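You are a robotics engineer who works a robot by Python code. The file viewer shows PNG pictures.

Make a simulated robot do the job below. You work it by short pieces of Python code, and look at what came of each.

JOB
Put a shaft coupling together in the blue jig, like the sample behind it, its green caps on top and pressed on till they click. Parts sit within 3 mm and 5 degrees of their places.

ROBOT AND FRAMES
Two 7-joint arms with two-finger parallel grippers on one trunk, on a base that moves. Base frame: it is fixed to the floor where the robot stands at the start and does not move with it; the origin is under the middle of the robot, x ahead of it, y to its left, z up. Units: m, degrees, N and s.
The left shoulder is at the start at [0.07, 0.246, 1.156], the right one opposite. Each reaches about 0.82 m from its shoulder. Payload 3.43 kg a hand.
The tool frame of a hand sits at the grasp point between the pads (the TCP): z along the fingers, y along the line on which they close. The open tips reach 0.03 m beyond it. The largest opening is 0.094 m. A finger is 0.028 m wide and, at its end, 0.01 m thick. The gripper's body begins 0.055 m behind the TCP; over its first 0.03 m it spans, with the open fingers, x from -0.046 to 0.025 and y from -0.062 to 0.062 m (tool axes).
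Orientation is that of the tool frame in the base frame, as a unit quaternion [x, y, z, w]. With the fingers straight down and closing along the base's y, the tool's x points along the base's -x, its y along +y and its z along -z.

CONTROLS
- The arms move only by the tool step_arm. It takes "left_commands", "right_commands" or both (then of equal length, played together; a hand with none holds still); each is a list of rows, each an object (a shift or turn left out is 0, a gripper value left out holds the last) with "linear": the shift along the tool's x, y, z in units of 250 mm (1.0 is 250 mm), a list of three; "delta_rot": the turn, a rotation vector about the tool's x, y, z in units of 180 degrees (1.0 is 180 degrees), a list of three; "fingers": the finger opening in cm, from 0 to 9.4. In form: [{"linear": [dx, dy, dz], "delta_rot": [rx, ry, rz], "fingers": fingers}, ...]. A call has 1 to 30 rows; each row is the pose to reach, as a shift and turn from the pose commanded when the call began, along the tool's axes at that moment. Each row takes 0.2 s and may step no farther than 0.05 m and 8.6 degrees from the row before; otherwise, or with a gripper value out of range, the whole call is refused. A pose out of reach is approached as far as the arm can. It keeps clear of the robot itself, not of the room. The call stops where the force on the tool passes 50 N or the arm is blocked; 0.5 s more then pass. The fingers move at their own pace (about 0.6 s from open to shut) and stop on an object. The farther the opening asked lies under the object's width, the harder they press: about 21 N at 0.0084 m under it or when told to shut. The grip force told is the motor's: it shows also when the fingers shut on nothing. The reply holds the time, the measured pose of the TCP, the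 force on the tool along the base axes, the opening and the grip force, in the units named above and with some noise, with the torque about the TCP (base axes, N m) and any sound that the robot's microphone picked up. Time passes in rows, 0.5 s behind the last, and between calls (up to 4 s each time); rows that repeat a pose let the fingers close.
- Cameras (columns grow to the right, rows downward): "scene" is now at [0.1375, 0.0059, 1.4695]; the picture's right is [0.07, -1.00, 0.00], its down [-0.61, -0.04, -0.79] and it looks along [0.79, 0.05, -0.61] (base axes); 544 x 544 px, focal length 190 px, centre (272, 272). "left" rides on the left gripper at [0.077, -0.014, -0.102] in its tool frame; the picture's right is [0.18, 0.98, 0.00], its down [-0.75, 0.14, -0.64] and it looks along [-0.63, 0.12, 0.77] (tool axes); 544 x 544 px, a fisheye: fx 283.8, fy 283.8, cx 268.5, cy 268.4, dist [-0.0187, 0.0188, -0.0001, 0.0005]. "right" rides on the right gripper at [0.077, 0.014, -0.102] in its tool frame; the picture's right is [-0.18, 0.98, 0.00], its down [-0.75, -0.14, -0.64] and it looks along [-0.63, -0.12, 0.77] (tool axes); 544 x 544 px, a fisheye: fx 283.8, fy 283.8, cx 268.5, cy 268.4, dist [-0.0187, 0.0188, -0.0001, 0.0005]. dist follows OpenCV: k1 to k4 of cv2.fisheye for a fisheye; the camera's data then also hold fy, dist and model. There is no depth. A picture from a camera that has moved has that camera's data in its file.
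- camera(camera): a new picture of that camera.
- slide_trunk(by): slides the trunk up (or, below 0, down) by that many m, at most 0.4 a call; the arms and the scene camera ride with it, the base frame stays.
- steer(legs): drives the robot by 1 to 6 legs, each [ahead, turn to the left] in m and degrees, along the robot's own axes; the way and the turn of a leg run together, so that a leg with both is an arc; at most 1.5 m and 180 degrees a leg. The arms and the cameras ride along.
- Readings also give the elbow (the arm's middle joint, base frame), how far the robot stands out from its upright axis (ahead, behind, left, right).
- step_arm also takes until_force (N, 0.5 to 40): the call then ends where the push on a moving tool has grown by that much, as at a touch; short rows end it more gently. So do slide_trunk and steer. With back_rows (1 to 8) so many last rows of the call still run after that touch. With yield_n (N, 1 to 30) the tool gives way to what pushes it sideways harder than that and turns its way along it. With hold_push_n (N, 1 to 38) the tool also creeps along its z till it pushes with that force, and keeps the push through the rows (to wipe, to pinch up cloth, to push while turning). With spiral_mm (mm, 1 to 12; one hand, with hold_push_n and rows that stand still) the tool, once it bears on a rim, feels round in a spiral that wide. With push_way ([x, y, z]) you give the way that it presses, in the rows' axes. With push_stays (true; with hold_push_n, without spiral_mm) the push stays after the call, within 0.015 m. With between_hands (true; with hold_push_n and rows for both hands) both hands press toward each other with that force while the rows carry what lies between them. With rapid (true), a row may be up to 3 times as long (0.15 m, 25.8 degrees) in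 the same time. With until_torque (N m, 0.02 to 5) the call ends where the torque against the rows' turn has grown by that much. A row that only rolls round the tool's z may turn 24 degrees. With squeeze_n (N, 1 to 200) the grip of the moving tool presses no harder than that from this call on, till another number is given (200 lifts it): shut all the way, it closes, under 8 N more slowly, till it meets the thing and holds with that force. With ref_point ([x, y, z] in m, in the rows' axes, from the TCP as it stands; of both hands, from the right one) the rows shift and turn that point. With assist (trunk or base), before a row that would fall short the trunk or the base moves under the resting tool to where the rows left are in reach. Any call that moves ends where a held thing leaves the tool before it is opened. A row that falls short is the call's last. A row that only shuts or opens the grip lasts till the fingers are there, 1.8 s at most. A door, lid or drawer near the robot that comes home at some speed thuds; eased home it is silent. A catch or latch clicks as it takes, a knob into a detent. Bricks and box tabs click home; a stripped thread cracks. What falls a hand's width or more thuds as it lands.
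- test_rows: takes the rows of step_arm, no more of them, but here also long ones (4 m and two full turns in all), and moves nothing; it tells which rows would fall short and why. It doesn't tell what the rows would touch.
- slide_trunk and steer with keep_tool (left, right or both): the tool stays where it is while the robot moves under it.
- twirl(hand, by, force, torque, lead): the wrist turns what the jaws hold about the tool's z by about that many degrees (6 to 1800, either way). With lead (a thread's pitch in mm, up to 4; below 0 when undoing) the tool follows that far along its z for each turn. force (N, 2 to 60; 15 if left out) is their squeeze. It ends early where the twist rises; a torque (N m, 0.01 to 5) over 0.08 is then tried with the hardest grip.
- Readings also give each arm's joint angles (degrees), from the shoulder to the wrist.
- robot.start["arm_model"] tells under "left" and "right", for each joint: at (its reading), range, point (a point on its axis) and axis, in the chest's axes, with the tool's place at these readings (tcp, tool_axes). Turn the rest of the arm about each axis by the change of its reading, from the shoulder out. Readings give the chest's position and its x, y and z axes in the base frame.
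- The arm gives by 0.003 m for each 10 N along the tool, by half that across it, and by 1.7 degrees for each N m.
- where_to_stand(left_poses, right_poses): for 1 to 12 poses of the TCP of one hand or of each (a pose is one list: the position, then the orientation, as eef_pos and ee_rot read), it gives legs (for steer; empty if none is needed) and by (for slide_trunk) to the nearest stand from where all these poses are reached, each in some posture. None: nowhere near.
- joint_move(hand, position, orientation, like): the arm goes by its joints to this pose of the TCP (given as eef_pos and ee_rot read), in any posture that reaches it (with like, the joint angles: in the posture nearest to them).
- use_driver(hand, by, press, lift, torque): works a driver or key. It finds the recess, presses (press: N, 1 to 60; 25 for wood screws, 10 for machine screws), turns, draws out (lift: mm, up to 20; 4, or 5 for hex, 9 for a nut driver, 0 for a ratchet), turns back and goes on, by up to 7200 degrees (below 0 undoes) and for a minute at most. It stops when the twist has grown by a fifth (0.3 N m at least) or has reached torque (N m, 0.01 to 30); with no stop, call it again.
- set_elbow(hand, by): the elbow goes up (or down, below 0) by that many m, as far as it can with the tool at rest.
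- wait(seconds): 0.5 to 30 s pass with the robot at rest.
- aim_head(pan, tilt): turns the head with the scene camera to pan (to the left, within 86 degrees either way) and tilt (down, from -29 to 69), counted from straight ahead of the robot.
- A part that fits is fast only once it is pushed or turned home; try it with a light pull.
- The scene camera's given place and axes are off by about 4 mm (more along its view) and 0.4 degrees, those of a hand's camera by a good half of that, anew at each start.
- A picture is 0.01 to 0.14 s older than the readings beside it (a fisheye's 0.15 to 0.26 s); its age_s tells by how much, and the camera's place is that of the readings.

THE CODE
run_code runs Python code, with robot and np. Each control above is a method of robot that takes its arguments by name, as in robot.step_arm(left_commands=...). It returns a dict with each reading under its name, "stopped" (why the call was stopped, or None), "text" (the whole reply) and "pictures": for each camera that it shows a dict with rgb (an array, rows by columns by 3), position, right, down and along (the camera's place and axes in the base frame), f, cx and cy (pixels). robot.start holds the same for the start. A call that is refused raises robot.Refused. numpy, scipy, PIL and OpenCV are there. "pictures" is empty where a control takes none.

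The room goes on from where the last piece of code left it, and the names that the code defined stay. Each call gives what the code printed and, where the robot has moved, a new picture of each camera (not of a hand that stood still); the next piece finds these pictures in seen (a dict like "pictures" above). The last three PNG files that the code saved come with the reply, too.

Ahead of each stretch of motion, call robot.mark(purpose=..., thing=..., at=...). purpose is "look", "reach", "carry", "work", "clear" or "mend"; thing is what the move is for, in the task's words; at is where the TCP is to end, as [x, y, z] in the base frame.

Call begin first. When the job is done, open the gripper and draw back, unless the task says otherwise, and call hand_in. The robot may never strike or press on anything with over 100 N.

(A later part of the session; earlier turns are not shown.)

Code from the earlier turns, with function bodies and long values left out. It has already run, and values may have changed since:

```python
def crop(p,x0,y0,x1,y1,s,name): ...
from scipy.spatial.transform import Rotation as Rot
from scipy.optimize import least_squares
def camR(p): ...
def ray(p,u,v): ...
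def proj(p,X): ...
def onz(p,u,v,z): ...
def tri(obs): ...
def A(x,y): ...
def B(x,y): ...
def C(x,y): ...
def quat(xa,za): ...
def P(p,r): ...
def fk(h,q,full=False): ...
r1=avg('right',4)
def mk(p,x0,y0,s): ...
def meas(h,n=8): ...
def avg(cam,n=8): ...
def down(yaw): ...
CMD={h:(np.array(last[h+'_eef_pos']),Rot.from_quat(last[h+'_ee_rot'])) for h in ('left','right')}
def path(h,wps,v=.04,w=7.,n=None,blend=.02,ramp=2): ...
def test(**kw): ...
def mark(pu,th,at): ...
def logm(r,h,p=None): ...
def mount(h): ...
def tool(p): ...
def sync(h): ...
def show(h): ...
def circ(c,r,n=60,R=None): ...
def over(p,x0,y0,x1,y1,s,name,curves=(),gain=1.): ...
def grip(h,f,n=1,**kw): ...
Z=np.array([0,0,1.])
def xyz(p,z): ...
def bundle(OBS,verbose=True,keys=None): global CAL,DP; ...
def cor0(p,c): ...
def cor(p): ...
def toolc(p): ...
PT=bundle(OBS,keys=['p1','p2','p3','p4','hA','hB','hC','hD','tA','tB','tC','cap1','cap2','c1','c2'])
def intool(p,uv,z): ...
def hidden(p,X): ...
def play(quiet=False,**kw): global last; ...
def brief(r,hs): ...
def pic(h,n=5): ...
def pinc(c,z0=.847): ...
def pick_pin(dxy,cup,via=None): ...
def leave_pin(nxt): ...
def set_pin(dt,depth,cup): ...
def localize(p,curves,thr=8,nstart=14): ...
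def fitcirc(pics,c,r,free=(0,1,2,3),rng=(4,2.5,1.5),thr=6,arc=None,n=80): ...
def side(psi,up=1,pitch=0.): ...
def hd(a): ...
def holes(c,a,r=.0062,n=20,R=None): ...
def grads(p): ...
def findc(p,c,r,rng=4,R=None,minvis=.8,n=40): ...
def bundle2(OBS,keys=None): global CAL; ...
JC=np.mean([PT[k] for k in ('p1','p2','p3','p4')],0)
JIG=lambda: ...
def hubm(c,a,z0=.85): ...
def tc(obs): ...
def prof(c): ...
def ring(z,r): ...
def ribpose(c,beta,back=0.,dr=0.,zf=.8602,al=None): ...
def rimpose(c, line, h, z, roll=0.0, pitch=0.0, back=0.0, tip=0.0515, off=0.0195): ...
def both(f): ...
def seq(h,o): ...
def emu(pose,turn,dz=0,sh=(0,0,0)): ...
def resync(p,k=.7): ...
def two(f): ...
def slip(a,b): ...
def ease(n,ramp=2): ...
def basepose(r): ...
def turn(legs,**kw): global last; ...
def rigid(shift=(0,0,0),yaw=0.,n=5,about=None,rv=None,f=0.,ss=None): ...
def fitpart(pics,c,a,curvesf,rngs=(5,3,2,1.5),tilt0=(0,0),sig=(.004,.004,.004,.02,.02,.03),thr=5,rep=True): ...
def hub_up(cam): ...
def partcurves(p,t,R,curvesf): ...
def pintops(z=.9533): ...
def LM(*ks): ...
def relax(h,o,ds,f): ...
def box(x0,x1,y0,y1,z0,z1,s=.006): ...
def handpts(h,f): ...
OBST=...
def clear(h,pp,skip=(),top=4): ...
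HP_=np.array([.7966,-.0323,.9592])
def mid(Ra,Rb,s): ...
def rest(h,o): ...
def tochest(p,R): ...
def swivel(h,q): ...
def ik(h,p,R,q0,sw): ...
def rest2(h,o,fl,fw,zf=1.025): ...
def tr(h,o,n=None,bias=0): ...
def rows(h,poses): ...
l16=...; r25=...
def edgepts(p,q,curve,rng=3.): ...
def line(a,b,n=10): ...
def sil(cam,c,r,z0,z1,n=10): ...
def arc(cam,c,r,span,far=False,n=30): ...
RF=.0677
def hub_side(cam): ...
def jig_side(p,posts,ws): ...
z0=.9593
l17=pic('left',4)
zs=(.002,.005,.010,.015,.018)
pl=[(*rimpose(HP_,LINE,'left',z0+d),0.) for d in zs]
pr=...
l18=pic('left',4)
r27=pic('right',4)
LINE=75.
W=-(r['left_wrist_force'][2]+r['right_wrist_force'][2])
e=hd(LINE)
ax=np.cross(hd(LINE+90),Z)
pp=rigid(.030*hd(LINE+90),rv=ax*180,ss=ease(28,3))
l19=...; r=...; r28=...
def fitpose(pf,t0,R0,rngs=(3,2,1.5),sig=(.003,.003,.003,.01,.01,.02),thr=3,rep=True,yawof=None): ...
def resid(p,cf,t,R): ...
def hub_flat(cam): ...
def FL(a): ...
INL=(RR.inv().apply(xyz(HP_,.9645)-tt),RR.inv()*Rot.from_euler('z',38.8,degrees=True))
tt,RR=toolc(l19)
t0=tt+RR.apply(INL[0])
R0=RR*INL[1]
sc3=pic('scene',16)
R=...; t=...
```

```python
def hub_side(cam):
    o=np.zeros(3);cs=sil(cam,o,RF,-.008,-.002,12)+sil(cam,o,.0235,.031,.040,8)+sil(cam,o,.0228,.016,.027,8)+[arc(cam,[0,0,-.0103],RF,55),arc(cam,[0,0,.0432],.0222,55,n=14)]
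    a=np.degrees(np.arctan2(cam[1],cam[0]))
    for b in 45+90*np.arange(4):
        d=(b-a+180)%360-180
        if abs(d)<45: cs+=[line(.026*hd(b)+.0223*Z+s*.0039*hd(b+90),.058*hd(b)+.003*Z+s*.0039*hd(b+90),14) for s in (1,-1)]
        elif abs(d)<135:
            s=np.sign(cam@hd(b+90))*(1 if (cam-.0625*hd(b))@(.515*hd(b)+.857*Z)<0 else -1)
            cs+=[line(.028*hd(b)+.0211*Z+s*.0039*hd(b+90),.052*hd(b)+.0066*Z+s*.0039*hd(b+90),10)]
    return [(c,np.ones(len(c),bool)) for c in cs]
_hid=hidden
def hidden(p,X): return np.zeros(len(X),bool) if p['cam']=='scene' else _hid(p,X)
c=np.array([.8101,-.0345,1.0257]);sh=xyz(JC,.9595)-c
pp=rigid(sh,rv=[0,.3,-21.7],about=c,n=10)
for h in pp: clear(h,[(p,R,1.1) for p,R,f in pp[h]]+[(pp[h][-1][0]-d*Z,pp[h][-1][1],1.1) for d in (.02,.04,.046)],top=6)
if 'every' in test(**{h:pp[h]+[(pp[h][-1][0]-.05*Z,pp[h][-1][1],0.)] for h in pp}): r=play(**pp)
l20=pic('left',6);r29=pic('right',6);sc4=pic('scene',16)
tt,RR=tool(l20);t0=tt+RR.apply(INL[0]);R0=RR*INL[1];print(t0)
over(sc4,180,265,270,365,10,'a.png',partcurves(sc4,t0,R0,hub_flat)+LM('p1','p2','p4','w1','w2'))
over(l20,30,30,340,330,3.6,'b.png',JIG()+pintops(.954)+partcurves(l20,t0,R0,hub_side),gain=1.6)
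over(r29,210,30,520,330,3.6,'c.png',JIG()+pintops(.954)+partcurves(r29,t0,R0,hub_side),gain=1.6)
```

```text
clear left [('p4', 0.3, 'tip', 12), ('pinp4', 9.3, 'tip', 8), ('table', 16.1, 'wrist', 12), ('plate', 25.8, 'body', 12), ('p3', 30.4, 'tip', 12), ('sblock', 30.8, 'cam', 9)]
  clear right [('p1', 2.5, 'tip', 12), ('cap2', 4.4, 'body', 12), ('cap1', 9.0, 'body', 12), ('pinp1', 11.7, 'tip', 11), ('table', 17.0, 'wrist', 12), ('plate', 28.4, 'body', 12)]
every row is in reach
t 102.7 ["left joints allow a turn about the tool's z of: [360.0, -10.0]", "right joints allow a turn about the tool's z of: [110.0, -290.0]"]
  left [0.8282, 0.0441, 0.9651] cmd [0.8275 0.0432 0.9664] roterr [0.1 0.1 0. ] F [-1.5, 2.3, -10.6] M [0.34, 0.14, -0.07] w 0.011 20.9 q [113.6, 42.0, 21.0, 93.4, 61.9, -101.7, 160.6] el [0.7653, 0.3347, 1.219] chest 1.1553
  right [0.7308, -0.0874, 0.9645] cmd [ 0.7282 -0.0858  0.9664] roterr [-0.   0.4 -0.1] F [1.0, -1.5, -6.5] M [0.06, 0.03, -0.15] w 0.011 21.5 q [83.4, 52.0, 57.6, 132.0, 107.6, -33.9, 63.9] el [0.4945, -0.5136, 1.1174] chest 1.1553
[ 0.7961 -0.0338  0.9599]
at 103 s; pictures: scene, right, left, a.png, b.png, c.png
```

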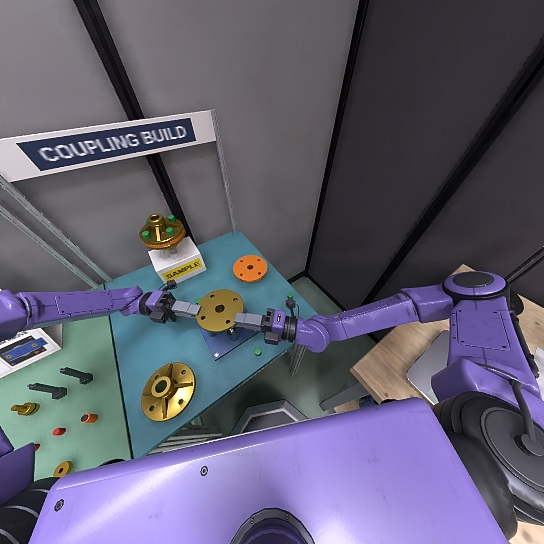

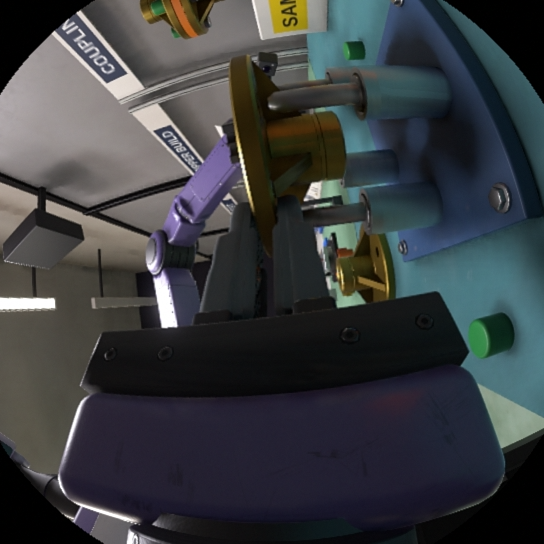

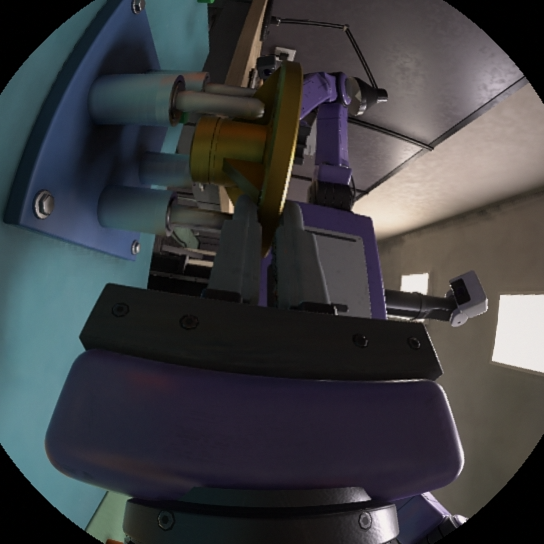

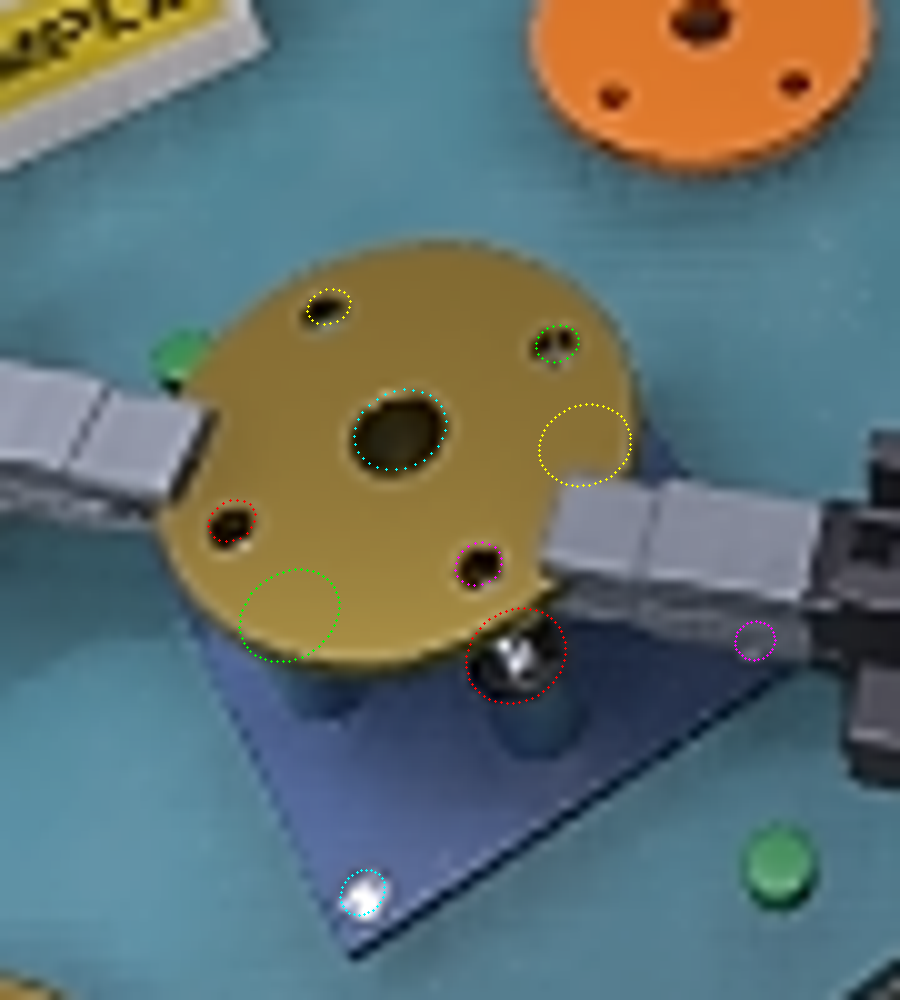

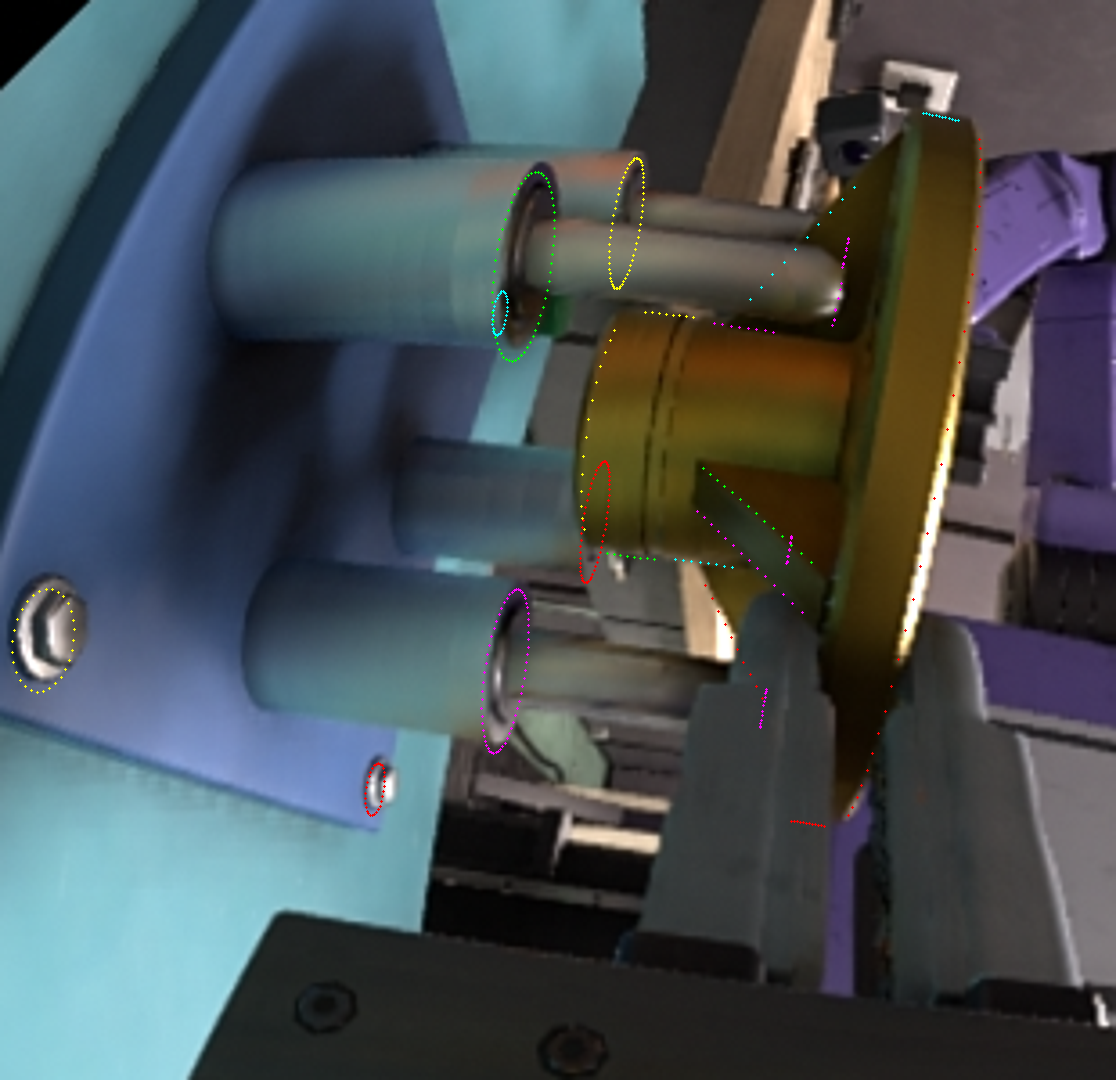

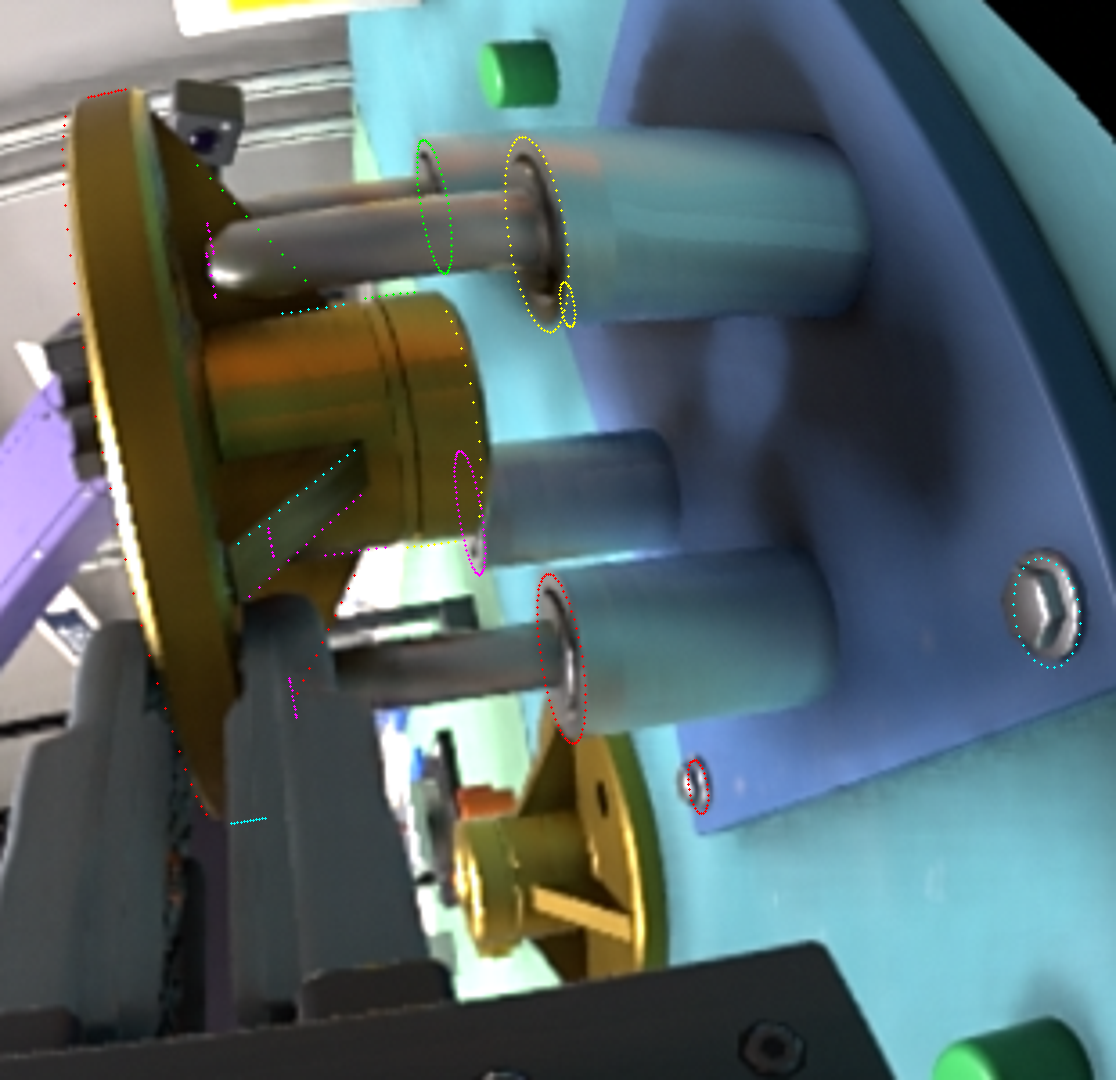

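```python
def js2(p,full,low):
    cam=p['position'];cs=jig_side(p,full,())
    for k in low: cs+=sil(cam,PT[k],.0145,.868,.895,12)
    return cs
a=js2(l20,('p3','p4'),('p1',));b=js2(r29,('p1','p2'),('p4',))
localize(l20,a,thr=3);localize(r29,b,thr=3);localize(sc4,LM('w2','d0','d1','d2','d3','d4')+[circ(PT['cap1'],.0098)])
tt,RR=toolc(l20);t0=tt+RR.apply(INL[0]);R0=RR*INL[1];print(t0,np.round((t0-JC)*1e3,1),np.degrees(np.arctan2(*R0.apply([1,0,0])[1::-1]))%90)
for pf in ([(l20,hub_side)],[(r29,hub_side)],[(l20,hub_side),(r29,hub_side)]): t,R=fitpose(pf,t0,R0)
fitpose([(sc4,hub_flat)],t,R,sig=(.003,.003,.0001,.001,.001,.03))
hl=lambda t,R:[np.concatenate([t+R.apply(x) for x in holes([0,0,0],0)])]
over(l20,70,50,320,270,4.5,'b.png',a+pintops(.954)+partcurves(l20,t,R,hub_side)+hl(t,R),gain=1.8)
over(r29,210,40,470,270,4.4,'c.png',b+pintops(.954)+partcurves(r29,t,R,hub_side)+hl(t,R),gain=1.8)
```

```text
loc n 98 rms 0.31 d [-0.9  1.6  0.3 -0.4 -0.2 -0.2]
  loc n 88 rms 0.42 d [ 0.3  0.8  0.2 -0.3  0.6 -0.3]
  loc n 223 rms 0.33 d [-0.1 -0.  -0.7  0.2  0.2  3.2]
[ 0.7953 -0.0321  0.9593] [-1.6  1.8 51.3] 8.408489280502494
   ['l'] part [ 0.7964 -0.032   0.9583] dJC [-0.5  2. ] tilt [ 0.4  -0.21] yaw 8.54 med 0.35 93
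   ['r'] part [ 0.7951 -0.0334  0.9582] dJC [-1.8  0.5] tilt [ 0.21 -0.17] yaw 10.23 med 0.35 114
   ['l', 'r'] part [ 0.7954 -0.0332  0.9586] dJC [-1.4  0.8] tilt [ 0.5  -0.06] yaw 9.69 med 0.26 192
   ['s'] part [ 0.7962 -0.0322  0.9586] dJC [-0.6  1.8] tilt [ 0.5  -0.06] yaw 9.46 med 0.15 113
at 103 s; pictures: b.png, c.png
```

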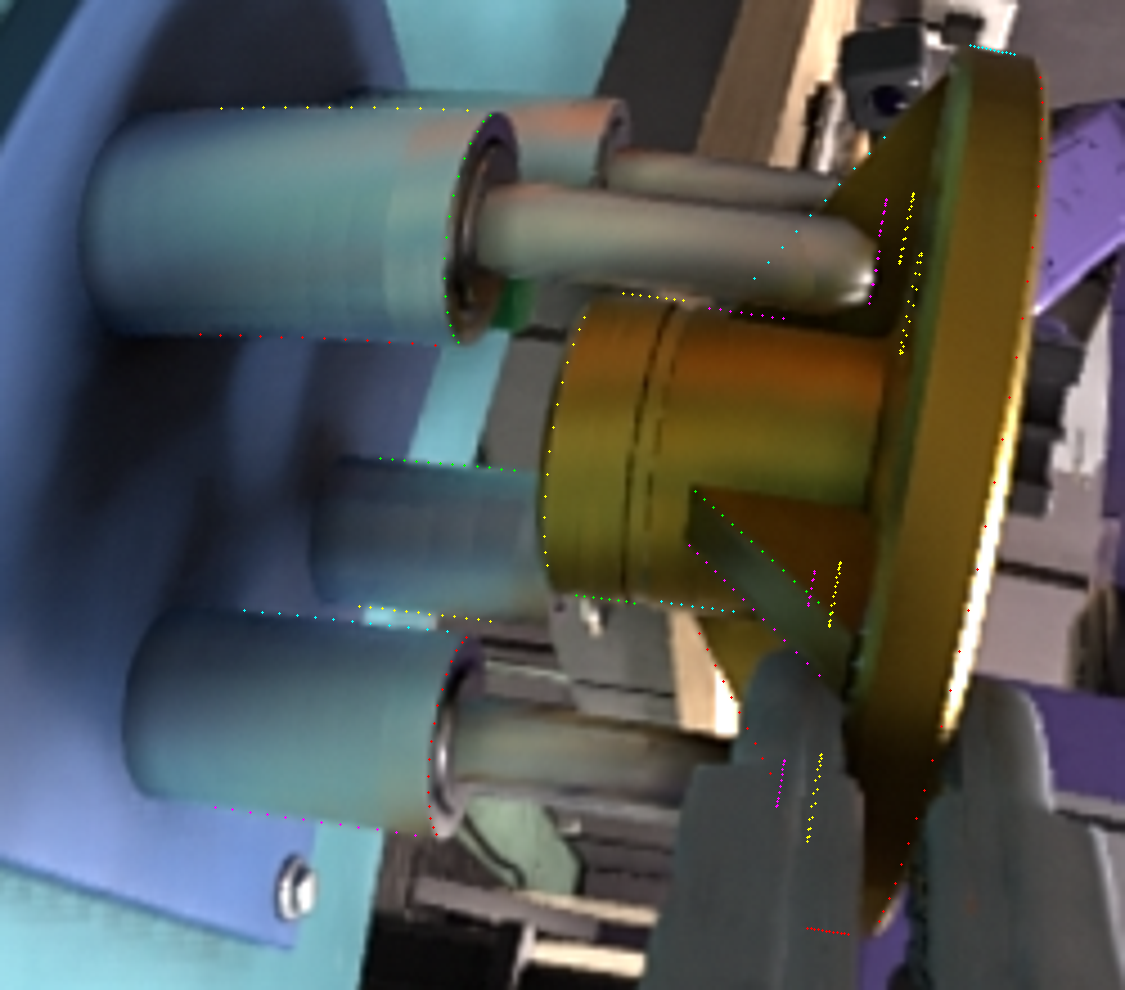

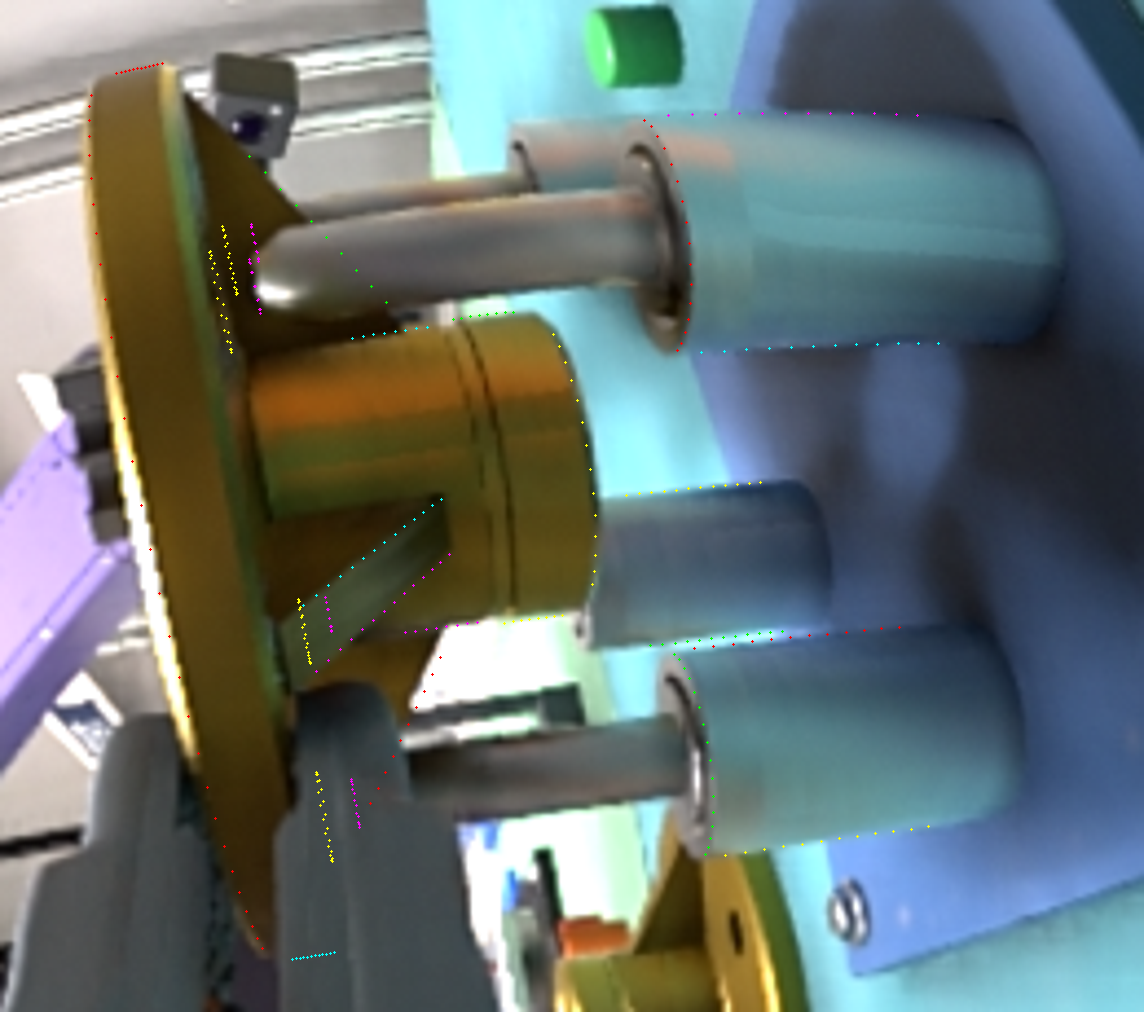

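```python
def descend(dxy,yaw,ds,about,rv=(0,0),f=0.):
    pp=rigid([dxy[0],dxy[1],0],rv=[rv[0],rv[1],yaw],about=about,ss=[1.],f=f)
    return {h:[(pp[h][0][0]-d*Z,pp[h][0][1],f) for d in ds] for h in pp}
r=play(**descend([.0011,-.0013],-.6,(.001,.003,.005,.008,.011,.014,.018),t,rv=(-.3,0)),until_force=4)
def look3():
    global l20,r29,sc4
    l20=pic('left',5);r29=pic('right',5);sc4=pic('scene',12)
    a=js2(l20,('p3','p4'),());b=js2(r29,('p1','p2'),())
    localize(l20,a,thr=3);localize(r29,b,thr=3);localize(sc4,LM('w2','d0','d1','d2','d3','d4')+[circ(PT['cap1'],.0098)])
    tt,RR=toolc(l20);t0=tt+RR.apply(INL[0]);R0=RR*INL[1];print(t0,np.round((t0-JC)*1e3,1),np.degrees(np.arctan2(*R0.apply([1,0,0])[1::-1]))%90)
    t,R=fitpose([(l20,hub_side),(r29,hub_side)],t0,R0)
    fitpose([(sc4,hub_flat)],t,R,sig=(.003,.003,.0001,.001,.001,.03))
    pn=lambda p:[np.concatenate(sum([sil(p['position'],PT[k],.0055,.91,.95) for k in ('p1','p2','p3','p4')],[]))]
    over(sc4,180,265,270,365,8,'a.png')
    over(l20,90,50,340,270,4.5,'b.png',pn(l20),gain=1.8);over(r29,190,40,450,270,4.4,'c.png',pn(r29),gain=1.8);return t,R
t,R=look3()
```

```text
t 104.7 ["left joints allow a turn about the tool's z of: [360.0, -10.0]", "right joints allow a turn about the tool's z of: [110.0, -290.0]"]
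  left [0.8325, 0.0414, 0.9467] cmd [0.8294 0.0416 0.948 ] roterr [ 0.1  0.1 -0.2] F [-1.0, 0.3, -10.6] M [0.42, 0.06, -0.25] w 0.011 21.1 q [109.5, 40.5, 22.4, 90.4, 62.5, -103.1, 159.8] el [0.7753, 0.3252, 1.2045] chest 1.1553
  right [0.7288, -0.0879, 0.9484] cmd [ 0.7287 -0.0863  0.9487] roterr [ 0.1  0.3 -0.1] F [1.9, -1.0, -5.8] M [0.1, -0.04, -0.11] w 0.0109 21.0 q [81.0, 50.9, 56.9, 130.1, 105.8, -36.0, 64.7] el [0.4968, -0.5137, 1.1083] chest 1.1553
  loc n 71 rms 0.34 d [-0.6  1.9  0.6 -0.4 -0.5  0.2]
  loc n 75 rms 0.51 d [ 0.8  0.3 -0.6  0.2 -0.   0.7]
  loc n 218 rms 0.33 d [-0.2 -0.4 -0.1  0.3  0.1  2.6]
[ 0.7953 -0.0341  0.9412] [-1.6 -0.2 33.2] 7.810024795494016
   ['l', 'r'] part [ 0.7951 -0.035   0.9406] dJC [-1.7 -1. ] tilt [0.13 0.15] yaw 8.89 med 0.33 190
   ['s'] part [ 0.7957 -0.0343  0.9406] dJC [-1.2 -0.3] tilt [0.13 0.14] yaw 8.41 med 0.26 68
at 105 s; pictures: scene, right, left, a.png, b.png, c.png
```

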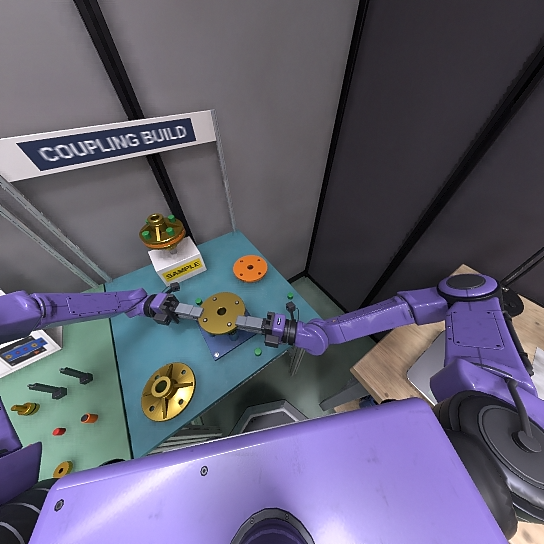

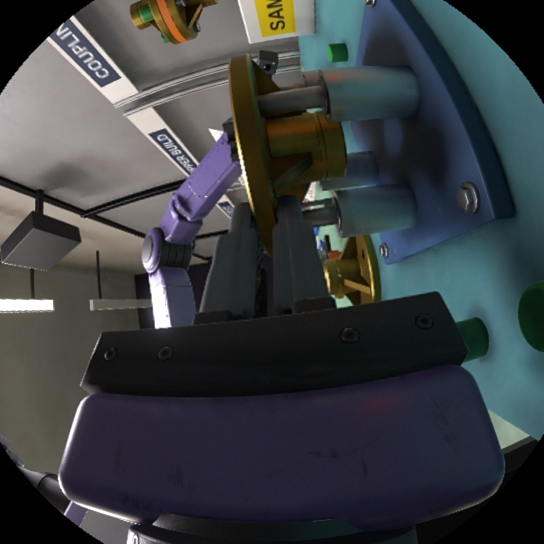

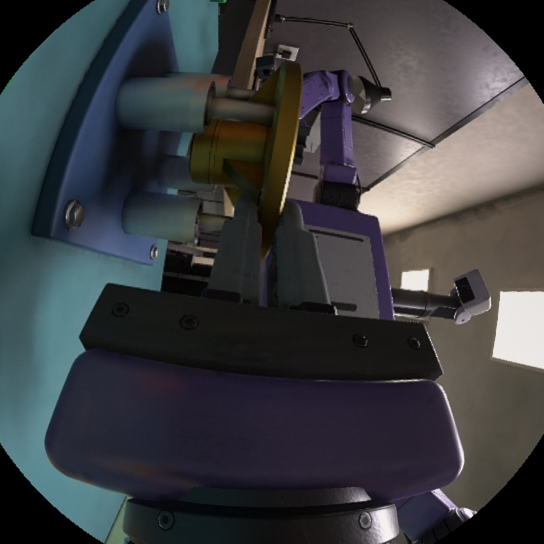

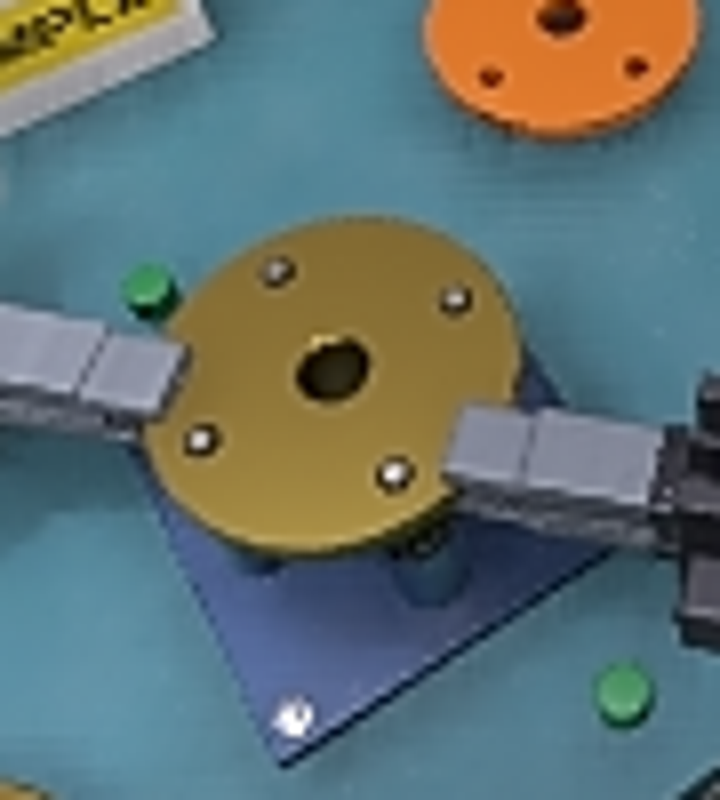

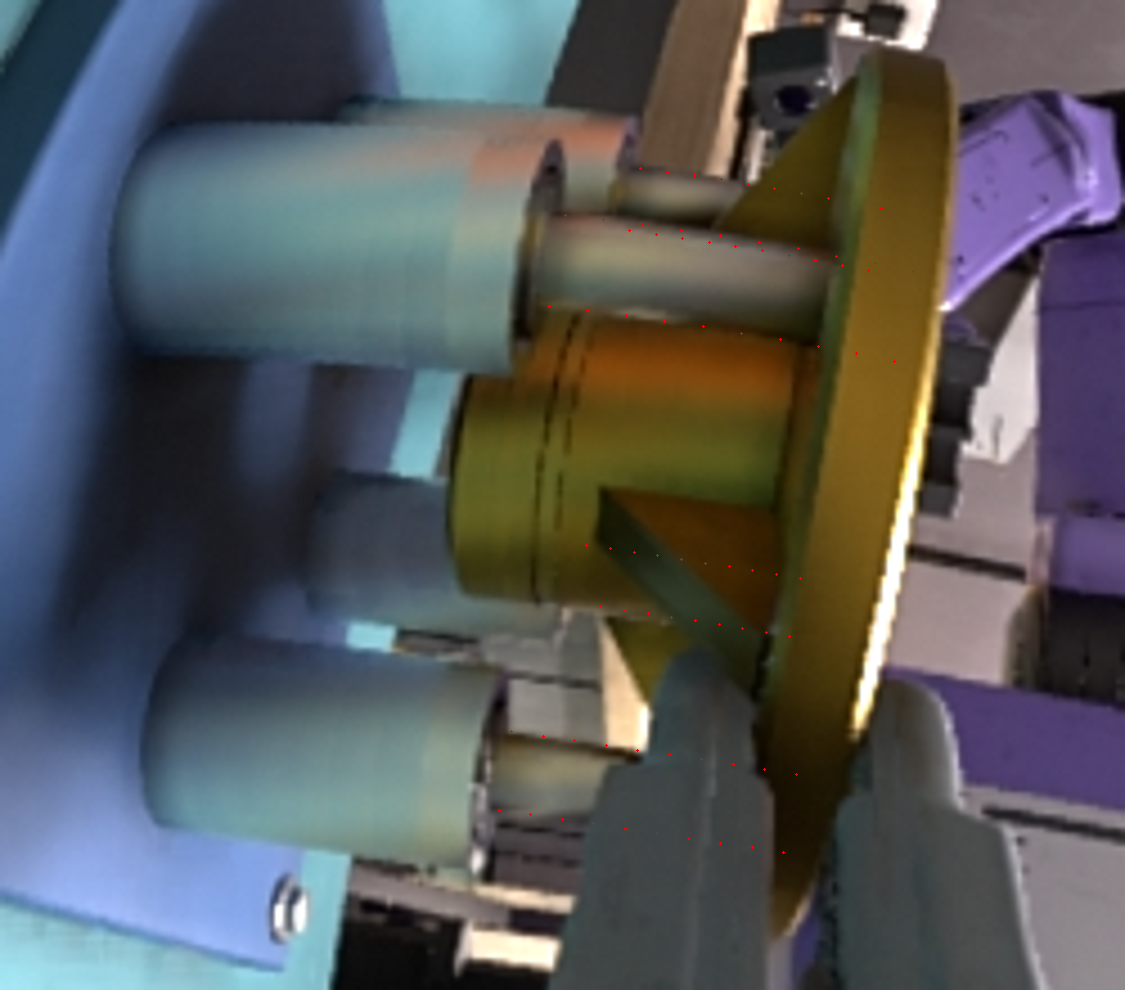

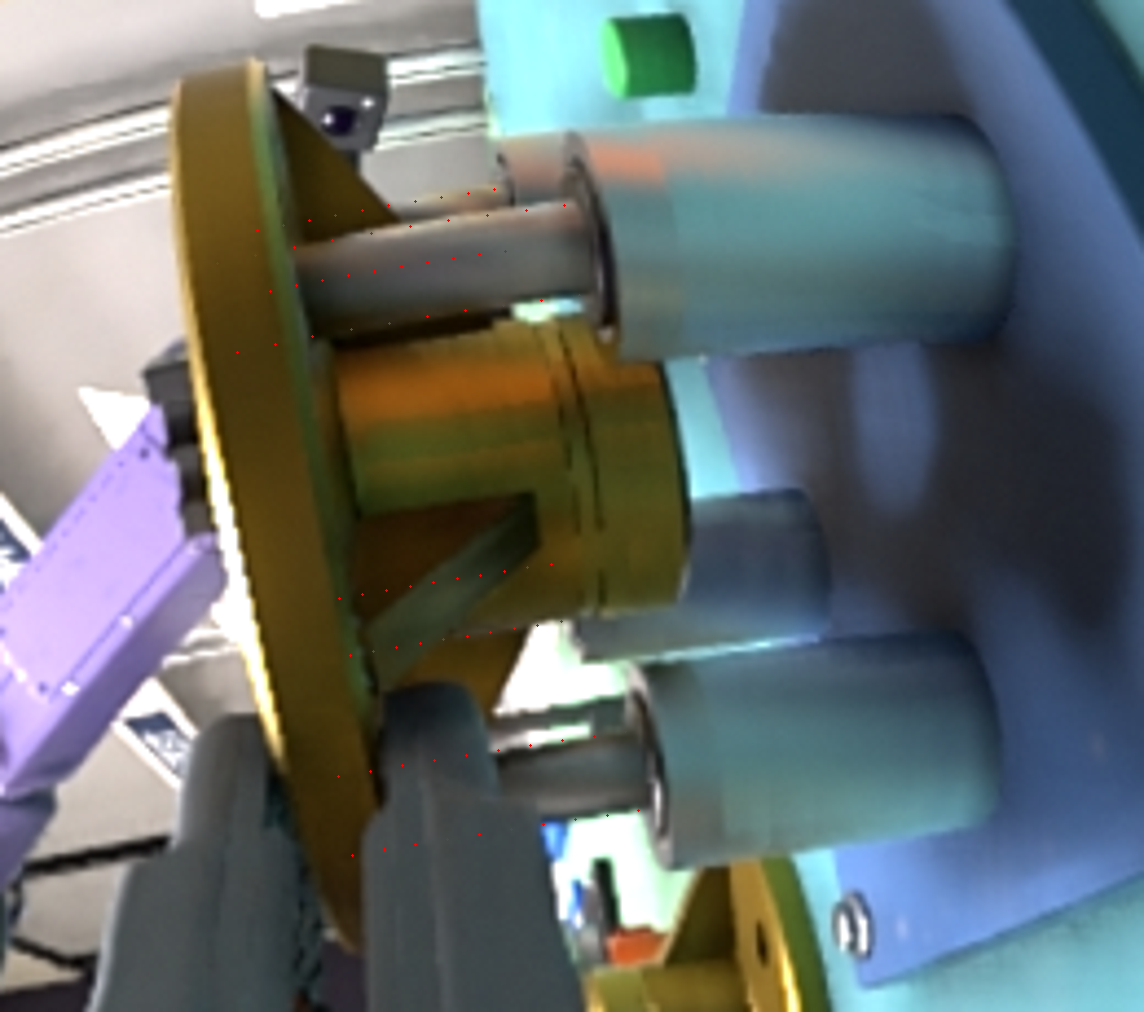

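```python
r=play(**descend([.0008,.0005],0,(.003,.008,.013,.018,.022,.0245,.026),t),until_force=5)
if not r['stopped']:
    r=play(**{h:[(*CMD[h],f) for f in (1.4,1.8,2.2,2.6,3.0)] for h in CMD})
l20=pic('left',4);r29=pic('right',4)
over(l20,90,50,340,300,4,'b.png',gain=1.8);over(r29,190,40,450,300,4,'c.png',gain=1.8)
```

```text
t 106.7 ["left joints allow a turn about the tool's z of: [360.0, -10.0]", "right joints allow a turn about the tool's z of: [100.0, -280.0]"]
  left [0.8323, 0.0418, 0.9209] cmd [0.8302 0.0421 0.922 ] roterr [ 0.3 -0.1  0. ] F [-2.2, -1.3, -12.3] M [0.46, 0.01, -0.11] w 0.011 21.2 q [104.5, 39.0, 23.3, 86.7, 63.0, -104.0, 158.1] el [0.7826, 0.3162, 1.1858] chest 1.1553
  right [0.7302, -0.0861, 0.9207] cmd [ 0.7295 -0.0858  0.9227] roterr [0.3 0.3 0.3] F [2.3, 0.1, -5.8] M [0.14, -0.07, -0.09] w 0.0109 20.9 q [77.6, 48.4, 56.1, 125.9, 102.2, -38.6, 67.7] el [0.5027, -0.5053, 1.0927] chest 1.1553
t 108.1 ['left_mean force: [-0.32, -0.65, -4.98]', 'right_mean force: [0.37, 0.17, -2.74]', "left joints allow a turn about the tool's z of: [360.0, -10.0]", "right joints allow a turn about the tool's z of: [100.0, -280.0]"]
  left [0.8305, 0.043, 0.9236] cmd [0.8302 0.0421 0.922 ] roterr [ 0.1 -0.2 -0.1] F [0.3, 0.2, -0.7] M [-0.02, -0.01, 0.0] w 0.0301 0.0 q [104.5, 39.1, 23.4, 86.6, 63.0, -104.2, 158.1] el [0.7807, 0.3191, 1.1869] chest 1.1538
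  right [0.7293, -0.0852, 0.9214] cmd [ 0.7295 -0.0858  0.9227] roterr [ 0.2 -0.   0.1] F [-0.4, -0.4, -0.1] M [0.0, 0.0, -0.03] w 0.0295 0.1 q [77.5, 48.4, 56.1, 126.0, 102.4, -38.6, 67.1] el [0.5027, -0.5053, 1.0927] chest 1.1538
at 108 s; pictures: scene, right, left, b.png, c.png
```

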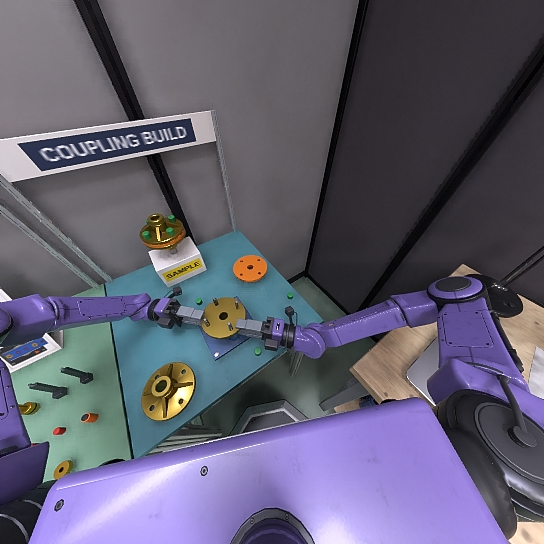

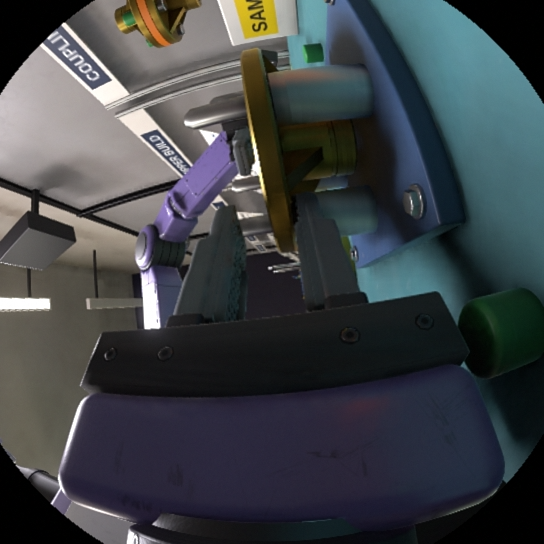

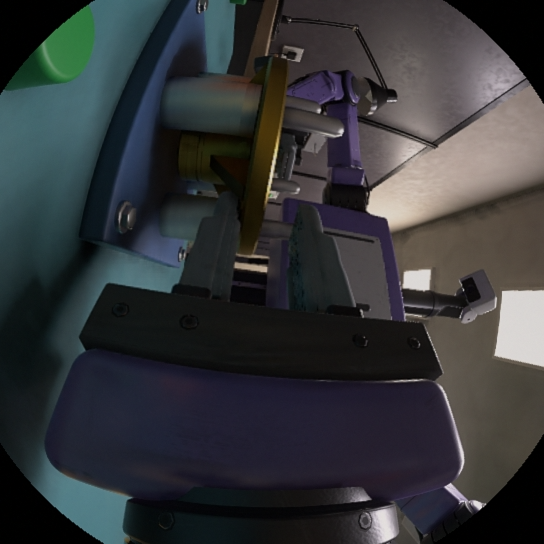

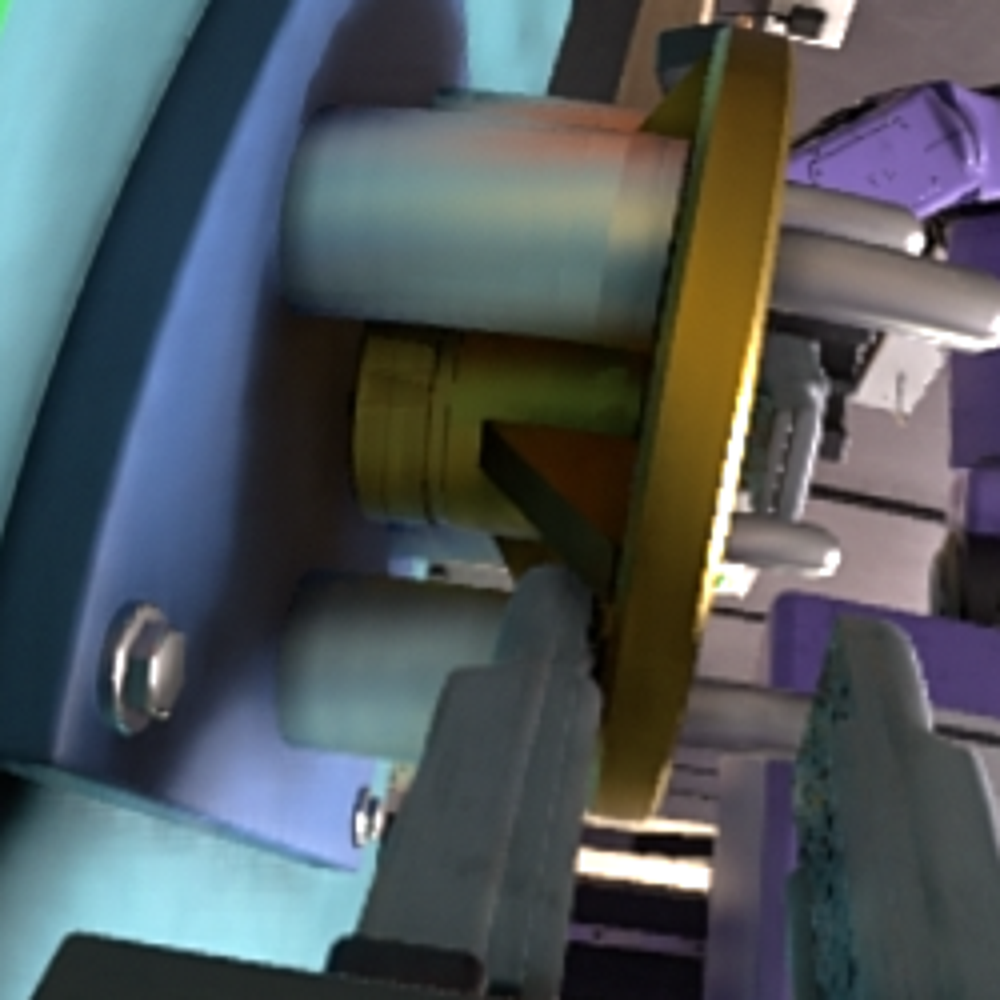

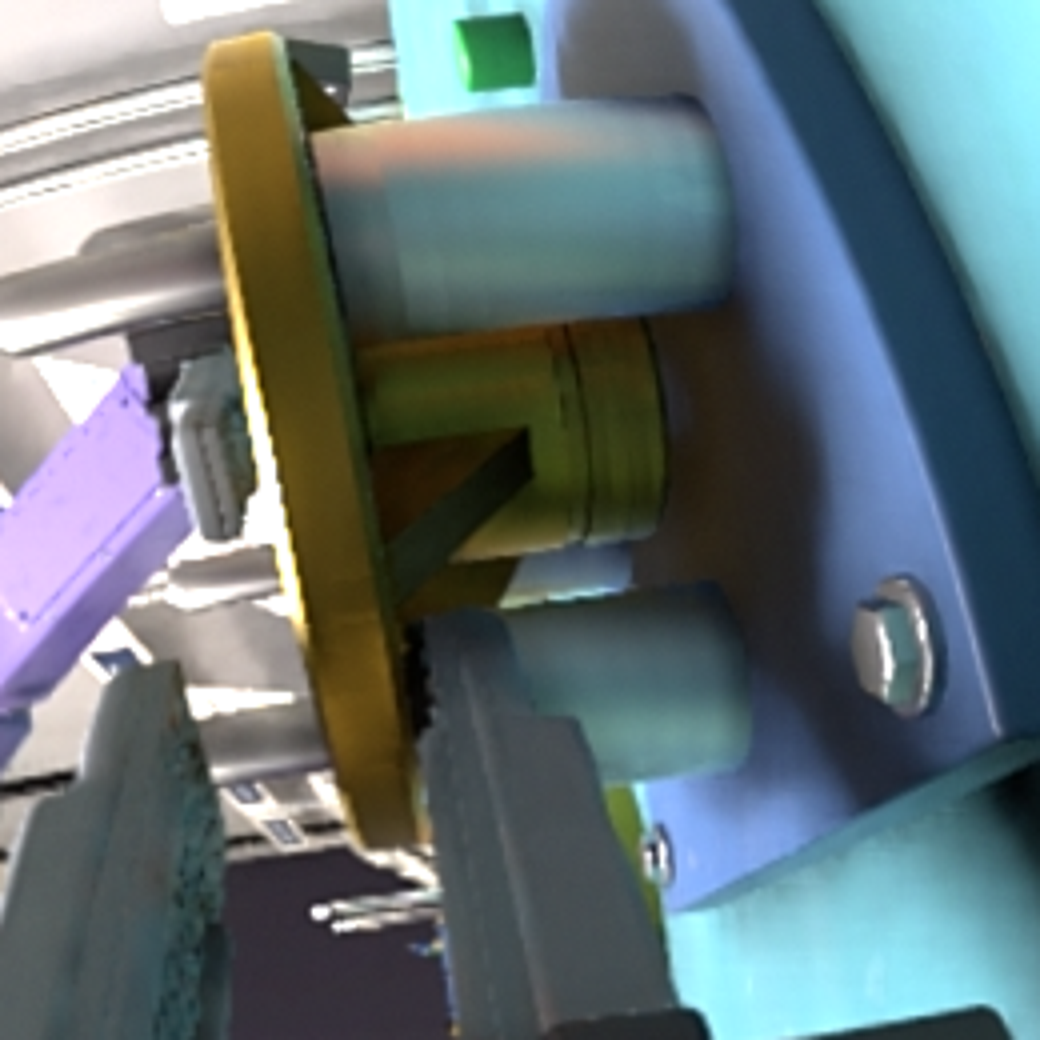

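```python
print('wall',[onz(cor(r1),*uv,0) for uv in [(88,75),(120,160),(150,222)]])
pp=two(lambda h,o:path(h,[(CMD[h][0]+.028*hd(53.6+o),),(xyz(CMD[h][0]+.036*hd(53.6+o)+(.02*hd(-50) if o else .02*hd(150)),1.03),)],v=.02,blend=.004,ramp=2,n=10))
for h in pp: clear(h,pp[h]);print(np.array([x[0]-CMD[h][0] for x in pp[h][:4]]))
if 'every' in test(**pp):
    mark('clear','brass hub',pp['right'][-1][0])
    r=play(**pp)
    mark('reach','orange disc',PT['d0']+.08*hd(256))
    turn([[0,19.5]])
```

```text
wall [array([ 0.5454, -1.0145,  0.    ]), array([ 1.0285, -0.9352,  0.    ]), array([ 1.4188, -0.8562,  0.    ])]
  clear left [('p4', 4.1, 'tip', 0), ('pinp4', 13.3, 'tip', 0), ('sblock', 16.6, 'cam', 2), ('table', 16.9, 'wrist', 0)]
[[ 0.0034  0.0046 -0.    ]
 [ 0.0102  0.0139  0.    ]
 [ 0.0158  0.0234  0.0065]
 [ 0.0139  0.0261  0.0233]]
  clear right [('p1', 4.6, 'tip', 0), ('cap2', 7.0, 'body', 1), ('cap1', 11.9, 'body', 0), ('pinp1', 13.6, 'tip', 0)]
[[-0.0034 -0.0046  0.    ]
 [-0.0102 -0.0139  0.    ]
 [-0.0161 -0.0238  0.0064]
 [-0.0149 -0.0272  0.0231]]
every row is in reach
t 110.7 ["left joints allow a turn about the tool's z of: [360.0, 0.0]", "right joints allow a turn about the tool's z of: [100.0, -300.0]"]
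  left [0.834, 0.0801, 1.0318] cmd [0.8342 0.0811 1.03  ] roterr [ 0.1 -0.2 -0.1] F [-0.7, -0.7, -0.4] M [0.0, -0.03, -0.02] w 0.0301 0.1 q [126.6, 49.0, 16.9, 97.4, 60.6, -107.4, 171.3] el [0.7375, 0.3715, 1.2484] chest 1.1564
  right [0.7211, -0.1309, 1.0297] cmd [ 0.721  -0.1301  1.03  ] roterr [0.1 0.2 0.1] F [-0.3, -0.1, -0.8] M [-0.01, 0.0, 0.01] w 0.0295 0.0 q [95.5, 66.4, 56.3, 140.3, 96.5, -23.9, 75.6] el [0.4265, -0.5402, 1.1529] chest 1.1564
[0.3726, 0.0039, 2.7] 19.358782307382768 [0.3724, 0.0016, 1.1548]
t 112.6 []
  left [0.7816, 0.2293, 1.0319] cmd [0.782  0.2294 1.03  ] roterr [ 0.   0.1 -0.2] F [-1.0, 0.6, 0.3] M [-0.02, -0.02, 0.01] w 0.0301 0.0 q [126.6, 49.0, 16.9, 97.4, 60.7, -107.4, 171.3] el [0.5942, 0.4722, 1.2482] chest 1.1548
  right [0.7458, -0.0063, 1.0292] cmd [ 0.7452 -0.0074  1.03  ] roterr [0.  0.  0.1] F [-0.8, -0.5, -0.1] M [0.03, -0.03, -0.02] w 0.0295 0.1 q [95.5, 66.4, 56.3, 140.4, 96.6, -23.8, 75.5] el [0.606, -0.4903, 1.1525] chest 1.1548
at 113 s; pictures: scene, right, left
```

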